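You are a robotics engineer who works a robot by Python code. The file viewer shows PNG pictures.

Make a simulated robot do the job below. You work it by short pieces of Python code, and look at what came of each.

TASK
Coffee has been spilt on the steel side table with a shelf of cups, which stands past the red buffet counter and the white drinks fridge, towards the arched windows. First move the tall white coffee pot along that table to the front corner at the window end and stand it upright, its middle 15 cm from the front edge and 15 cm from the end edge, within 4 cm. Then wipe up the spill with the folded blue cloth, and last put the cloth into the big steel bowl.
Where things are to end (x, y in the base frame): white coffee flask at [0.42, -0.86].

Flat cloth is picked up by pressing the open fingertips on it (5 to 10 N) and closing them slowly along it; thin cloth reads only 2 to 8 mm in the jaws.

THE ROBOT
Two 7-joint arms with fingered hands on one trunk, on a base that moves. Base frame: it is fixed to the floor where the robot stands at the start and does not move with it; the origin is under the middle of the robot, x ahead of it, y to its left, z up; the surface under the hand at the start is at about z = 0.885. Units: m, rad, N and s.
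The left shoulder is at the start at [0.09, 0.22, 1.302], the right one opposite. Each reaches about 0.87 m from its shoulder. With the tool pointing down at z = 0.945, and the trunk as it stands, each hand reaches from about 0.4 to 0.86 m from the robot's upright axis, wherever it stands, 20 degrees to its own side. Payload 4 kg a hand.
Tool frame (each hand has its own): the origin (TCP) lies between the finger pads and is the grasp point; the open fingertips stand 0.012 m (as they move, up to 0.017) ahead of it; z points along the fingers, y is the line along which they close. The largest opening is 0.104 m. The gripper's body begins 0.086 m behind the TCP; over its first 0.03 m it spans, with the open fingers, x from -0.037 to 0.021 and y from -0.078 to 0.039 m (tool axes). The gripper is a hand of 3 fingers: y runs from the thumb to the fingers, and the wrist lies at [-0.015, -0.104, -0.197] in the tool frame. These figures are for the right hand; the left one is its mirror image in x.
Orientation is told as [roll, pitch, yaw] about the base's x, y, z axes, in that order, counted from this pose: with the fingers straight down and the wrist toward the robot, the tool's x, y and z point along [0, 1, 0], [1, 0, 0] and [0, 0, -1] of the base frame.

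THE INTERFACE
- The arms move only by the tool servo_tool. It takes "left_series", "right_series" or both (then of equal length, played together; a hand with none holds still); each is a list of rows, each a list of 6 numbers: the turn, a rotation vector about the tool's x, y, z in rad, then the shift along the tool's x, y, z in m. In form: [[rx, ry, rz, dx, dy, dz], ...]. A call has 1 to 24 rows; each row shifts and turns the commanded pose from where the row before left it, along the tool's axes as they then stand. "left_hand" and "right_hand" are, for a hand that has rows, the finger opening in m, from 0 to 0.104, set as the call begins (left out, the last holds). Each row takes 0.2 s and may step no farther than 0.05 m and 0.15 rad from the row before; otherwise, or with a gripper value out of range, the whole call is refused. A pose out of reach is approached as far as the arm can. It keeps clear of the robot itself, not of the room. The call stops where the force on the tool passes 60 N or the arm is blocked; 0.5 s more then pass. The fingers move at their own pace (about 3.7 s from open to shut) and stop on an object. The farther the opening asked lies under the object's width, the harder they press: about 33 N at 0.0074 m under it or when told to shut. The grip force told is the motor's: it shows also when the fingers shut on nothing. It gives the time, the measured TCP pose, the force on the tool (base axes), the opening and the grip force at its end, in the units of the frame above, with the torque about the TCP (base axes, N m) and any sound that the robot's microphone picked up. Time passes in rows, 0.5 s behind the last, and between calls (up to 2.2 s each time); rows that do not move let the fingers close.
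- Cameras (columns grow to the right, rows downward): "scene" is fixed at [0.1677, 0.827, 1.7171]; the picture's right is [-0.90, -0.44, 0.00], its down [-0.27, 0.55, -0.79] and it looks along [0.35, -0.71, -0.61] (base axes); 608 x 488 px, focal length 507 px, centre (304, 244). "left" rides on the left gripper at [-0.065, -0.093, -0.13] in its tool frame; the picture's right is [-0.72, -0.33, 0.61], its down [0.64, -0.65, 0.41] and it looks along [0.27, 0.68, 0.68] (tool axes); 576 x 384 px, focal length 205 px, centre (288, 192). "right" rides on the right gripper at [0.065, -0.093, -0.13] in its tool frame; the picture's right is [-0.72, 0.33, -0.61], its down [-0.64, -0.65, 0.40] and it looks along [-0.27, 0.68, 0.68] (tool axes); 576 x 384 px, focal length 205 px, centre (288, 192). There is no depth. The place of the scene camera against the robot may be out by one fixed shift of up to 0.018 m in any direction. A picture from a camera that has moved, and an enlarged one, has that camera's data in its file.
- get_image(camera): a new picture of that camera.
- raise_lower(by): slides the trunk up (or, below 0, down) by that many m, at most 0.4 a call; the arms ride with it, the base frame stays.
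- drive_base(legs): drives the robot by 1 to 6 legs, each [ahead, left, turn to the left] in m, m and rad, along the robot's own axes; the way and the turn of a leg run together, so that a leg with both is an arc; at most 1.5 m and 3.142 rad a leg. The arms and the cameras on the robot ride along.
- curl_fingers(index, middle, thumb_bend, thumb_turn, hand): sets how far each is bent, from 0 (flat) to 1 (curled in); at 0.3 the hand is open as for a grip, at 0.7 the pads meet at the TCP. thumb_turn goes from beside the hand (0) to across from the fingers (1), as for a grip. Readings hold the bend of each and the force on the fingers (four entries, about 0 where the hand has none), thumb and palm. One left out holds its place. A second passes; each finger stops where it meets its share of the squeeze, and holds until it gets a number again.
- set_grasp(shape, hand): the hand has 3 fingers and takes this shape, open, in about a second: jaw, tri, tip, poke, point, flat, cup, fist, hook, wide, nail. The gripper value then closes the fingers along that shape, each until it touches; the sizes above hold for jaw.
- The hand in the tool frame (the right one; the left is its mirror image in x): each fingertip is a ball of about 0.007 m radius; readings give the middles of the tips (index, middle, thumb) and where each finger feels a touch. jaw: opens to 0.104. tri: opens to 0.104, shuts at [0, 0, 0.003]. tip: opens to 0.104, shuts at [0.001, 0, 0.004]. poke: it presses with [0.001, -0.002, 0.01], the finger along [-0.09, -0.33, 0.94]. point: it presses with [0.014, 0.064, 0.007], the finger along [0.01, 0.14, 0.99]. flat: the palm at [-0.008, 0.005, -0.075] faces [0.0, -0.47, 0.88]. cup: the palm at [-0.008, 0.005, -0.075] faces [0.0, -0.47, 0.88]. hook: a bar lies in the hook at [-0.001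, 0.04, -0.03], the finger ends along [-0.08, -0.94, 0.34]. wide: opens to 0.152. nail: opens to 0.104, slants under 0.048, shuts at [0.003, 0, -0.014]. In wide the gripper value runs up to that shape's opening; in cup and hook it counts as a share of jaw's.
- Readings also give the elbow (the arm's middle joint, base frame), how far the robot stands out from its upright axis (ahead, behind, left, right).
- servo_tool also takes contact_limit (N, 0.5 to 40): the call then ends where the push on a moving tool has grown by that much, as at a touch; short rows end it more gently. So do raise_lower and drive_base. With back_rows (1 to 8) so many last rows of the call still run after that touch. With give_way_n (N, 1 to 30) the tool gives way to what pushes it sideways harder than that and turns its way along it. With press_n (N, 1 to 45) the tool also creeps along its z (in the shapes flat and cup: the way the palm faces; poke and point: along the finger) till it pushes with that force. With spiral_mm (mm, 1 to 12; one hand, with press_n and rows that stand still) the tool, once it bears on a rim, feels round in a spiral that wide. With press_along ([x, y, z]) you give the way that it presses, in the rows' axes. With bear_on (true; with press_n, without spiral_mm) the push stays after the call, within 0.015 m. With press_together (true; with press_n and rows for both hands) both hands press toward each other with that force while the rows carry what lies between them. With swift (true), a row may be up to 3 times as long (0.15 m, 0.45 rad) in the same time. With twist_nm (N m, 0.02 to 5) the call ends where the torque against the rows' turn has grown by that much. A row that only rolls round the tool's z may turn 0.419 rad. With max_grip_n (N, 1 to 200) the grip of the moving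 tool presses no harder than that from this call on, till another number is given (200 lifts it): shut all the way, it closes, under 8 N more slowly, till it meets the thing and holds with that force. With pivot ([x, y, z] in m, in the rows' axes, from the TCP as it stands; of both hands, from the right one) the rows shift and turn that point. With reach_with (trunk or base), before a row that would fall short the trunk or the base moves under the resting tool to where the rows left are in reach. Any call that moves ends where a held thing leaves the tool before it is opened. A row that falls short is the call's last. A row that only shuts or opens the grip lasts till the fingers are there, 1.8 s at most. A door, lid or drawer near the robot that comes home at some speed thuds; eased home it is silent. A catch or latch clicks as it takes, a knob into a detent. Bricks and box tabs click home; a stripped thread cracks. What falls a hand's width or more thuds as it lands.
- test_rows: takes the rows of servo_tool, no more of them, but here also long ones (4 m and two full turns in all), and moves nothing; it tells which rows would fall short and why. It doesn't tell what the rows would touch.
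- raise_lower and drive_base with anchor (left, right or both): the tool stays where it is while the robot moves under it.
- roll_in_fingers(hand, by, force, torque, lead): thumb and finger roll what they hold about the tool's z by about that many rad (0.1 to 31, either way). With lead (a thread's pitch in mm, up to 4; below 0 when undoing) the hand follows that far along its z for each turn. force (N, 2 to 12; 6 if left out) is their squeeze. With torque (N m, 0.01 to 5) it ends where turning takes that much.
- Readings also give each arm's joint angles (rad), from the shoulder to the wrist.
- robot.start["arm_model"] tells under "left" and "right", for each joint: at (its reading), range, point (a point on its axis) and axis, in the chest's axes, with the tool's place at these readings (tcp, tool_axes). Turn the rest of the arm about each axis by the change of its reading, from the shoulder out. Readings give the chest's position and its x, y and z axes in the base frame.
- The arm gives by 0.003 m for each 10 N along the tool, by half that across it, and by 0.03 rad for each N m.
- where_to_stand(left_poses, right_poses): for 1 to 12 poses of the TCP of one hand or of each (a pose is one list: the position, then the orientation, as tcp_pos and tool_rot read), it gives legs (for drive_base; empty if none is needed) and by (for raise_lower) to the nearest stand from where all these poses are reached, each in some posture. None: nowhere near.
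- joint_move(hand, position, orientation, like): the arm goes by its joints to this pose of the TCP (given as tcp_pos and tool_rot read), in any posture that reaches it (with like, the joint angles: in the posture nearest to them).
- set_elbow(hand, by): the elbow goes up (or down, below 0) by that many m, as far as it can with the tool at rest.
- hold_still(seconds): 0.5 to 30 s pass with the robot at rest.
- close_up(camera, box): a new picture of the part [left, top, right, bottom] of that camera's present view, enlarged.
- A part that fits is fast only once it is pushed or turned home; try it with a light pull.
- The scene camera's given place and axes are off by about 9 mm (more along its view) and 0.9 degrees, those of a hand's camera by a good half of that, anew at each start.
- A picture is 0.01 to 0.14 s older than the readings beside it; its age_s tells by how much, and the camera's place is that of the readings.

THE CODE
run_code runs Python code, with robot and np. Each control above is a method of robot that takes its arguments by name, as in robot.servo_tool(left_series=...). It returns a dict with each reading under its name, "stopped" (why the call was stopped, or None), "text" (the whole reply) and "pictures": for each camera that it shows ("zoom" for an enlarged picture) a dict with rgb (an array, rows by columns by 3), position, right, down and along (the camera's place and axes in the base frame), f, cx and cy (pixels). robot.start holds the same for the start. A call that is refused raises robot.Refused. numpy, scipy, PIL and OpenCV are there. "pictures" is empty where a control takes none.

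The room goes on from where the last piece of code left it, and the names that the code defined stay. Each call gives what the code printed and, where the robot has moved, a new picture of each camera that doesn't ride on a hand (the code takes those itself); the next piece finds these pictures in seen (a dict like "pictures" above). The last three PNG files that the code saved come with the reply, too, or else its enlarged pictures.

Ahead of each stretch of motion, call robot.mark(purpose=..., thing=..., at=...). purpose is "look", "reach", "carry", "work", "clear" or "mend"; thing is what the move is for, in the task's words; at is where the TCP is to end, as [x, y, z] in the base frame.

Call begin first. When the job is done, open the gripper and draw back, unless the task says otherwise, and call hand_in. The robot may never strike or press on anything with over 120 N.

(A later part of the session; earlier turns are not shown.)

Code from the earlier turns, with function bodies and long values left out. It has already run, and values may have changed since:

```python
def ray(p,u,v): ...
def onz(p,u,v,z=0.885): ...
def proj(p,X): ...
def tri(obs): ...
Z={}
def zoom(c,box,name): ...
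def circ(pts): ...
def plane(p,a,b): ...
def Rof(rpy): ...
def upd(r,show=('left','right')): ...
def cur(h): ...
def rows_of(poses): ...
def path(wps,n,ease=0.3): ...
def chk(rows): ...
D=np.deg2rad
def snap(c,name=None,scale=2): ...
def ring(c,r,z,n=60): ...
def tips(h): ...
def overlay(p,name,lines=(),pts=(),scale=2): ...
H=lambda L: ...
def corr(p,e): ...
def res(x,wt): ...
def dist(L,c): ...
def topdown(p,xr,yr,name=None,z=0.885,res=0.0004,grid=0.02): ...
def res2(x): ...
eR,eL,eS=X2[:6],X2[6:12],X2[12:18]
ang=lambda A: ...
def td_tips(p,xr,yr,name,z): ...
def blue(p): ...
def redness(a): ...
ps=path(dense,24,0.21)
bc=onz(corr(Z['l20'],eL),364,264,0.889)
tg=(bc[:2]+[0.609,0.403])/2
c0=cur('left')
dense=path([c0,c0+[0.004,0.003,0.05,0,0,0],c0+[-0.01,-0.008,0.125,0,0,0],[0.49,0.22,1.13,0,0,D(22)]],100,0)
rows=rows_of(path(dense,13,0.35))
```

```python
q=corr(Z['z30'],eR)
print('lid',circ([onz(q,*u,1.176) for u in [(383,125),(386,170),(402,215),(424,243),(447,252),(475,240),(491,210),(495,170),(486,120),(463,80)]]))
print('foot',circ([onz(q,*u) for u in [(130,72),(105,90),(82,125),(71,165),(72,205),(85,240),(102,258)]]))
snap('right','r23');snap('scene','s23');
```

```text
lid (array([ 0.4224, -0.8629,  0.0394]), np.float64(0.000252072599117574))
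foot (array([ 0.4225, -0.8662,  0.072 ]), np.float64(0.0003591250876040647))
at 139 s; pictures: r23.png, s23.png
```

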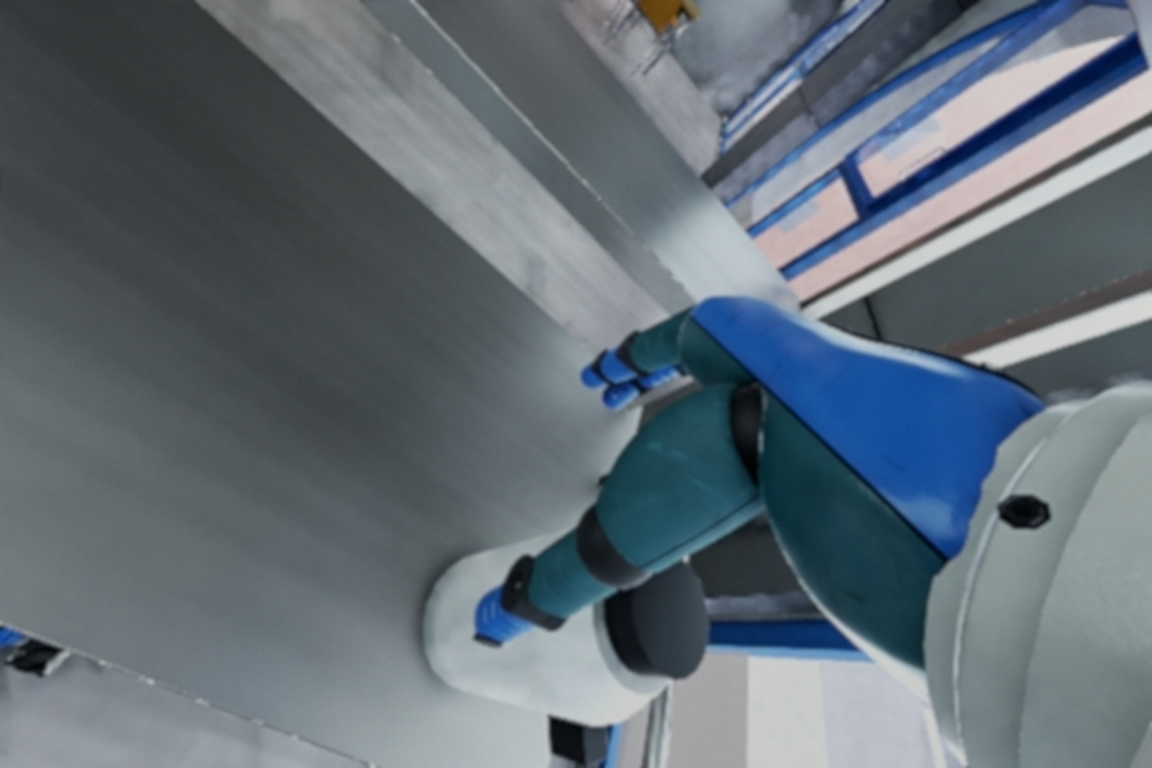

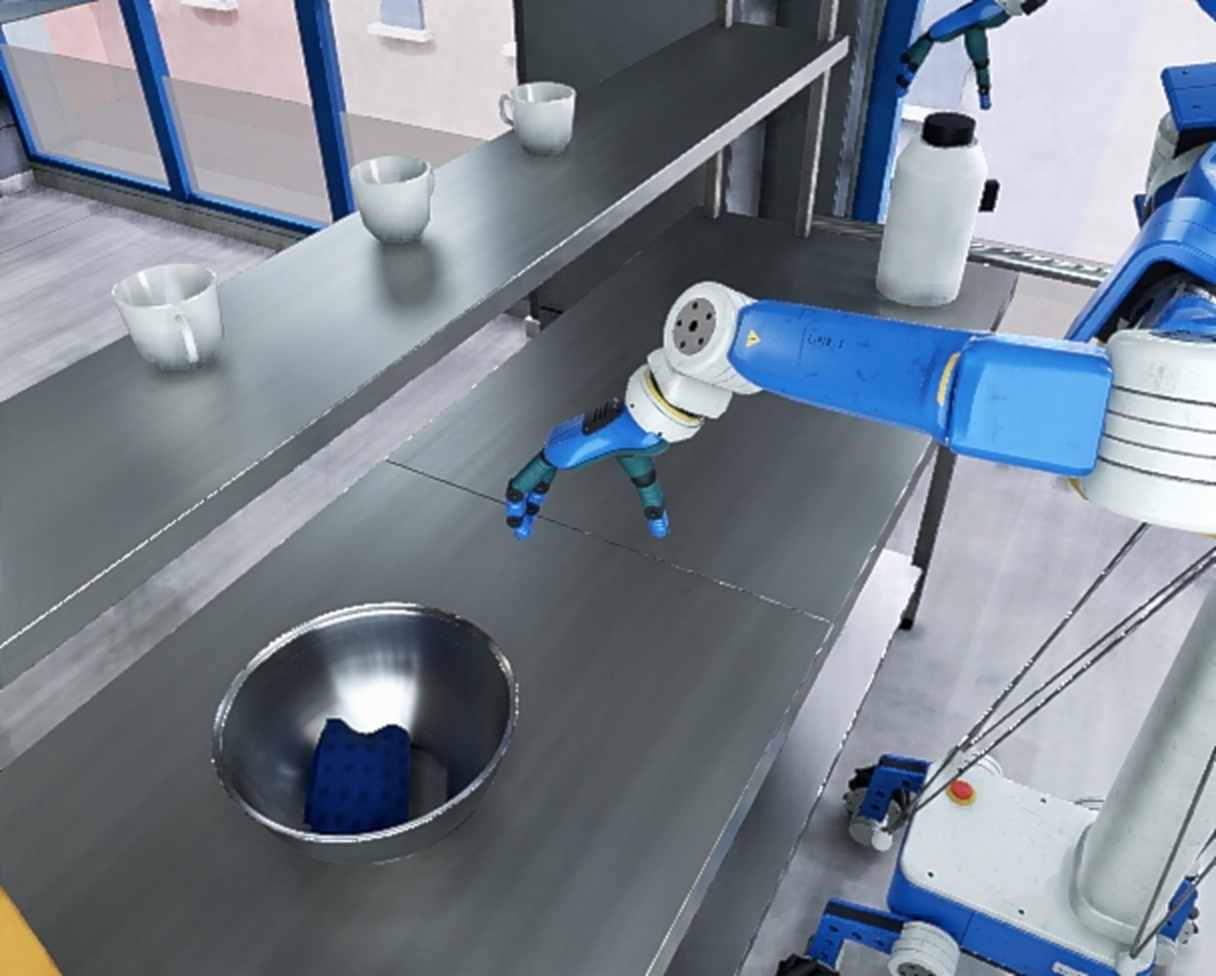

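Request:
hand_in()

```text
Handed in.
```

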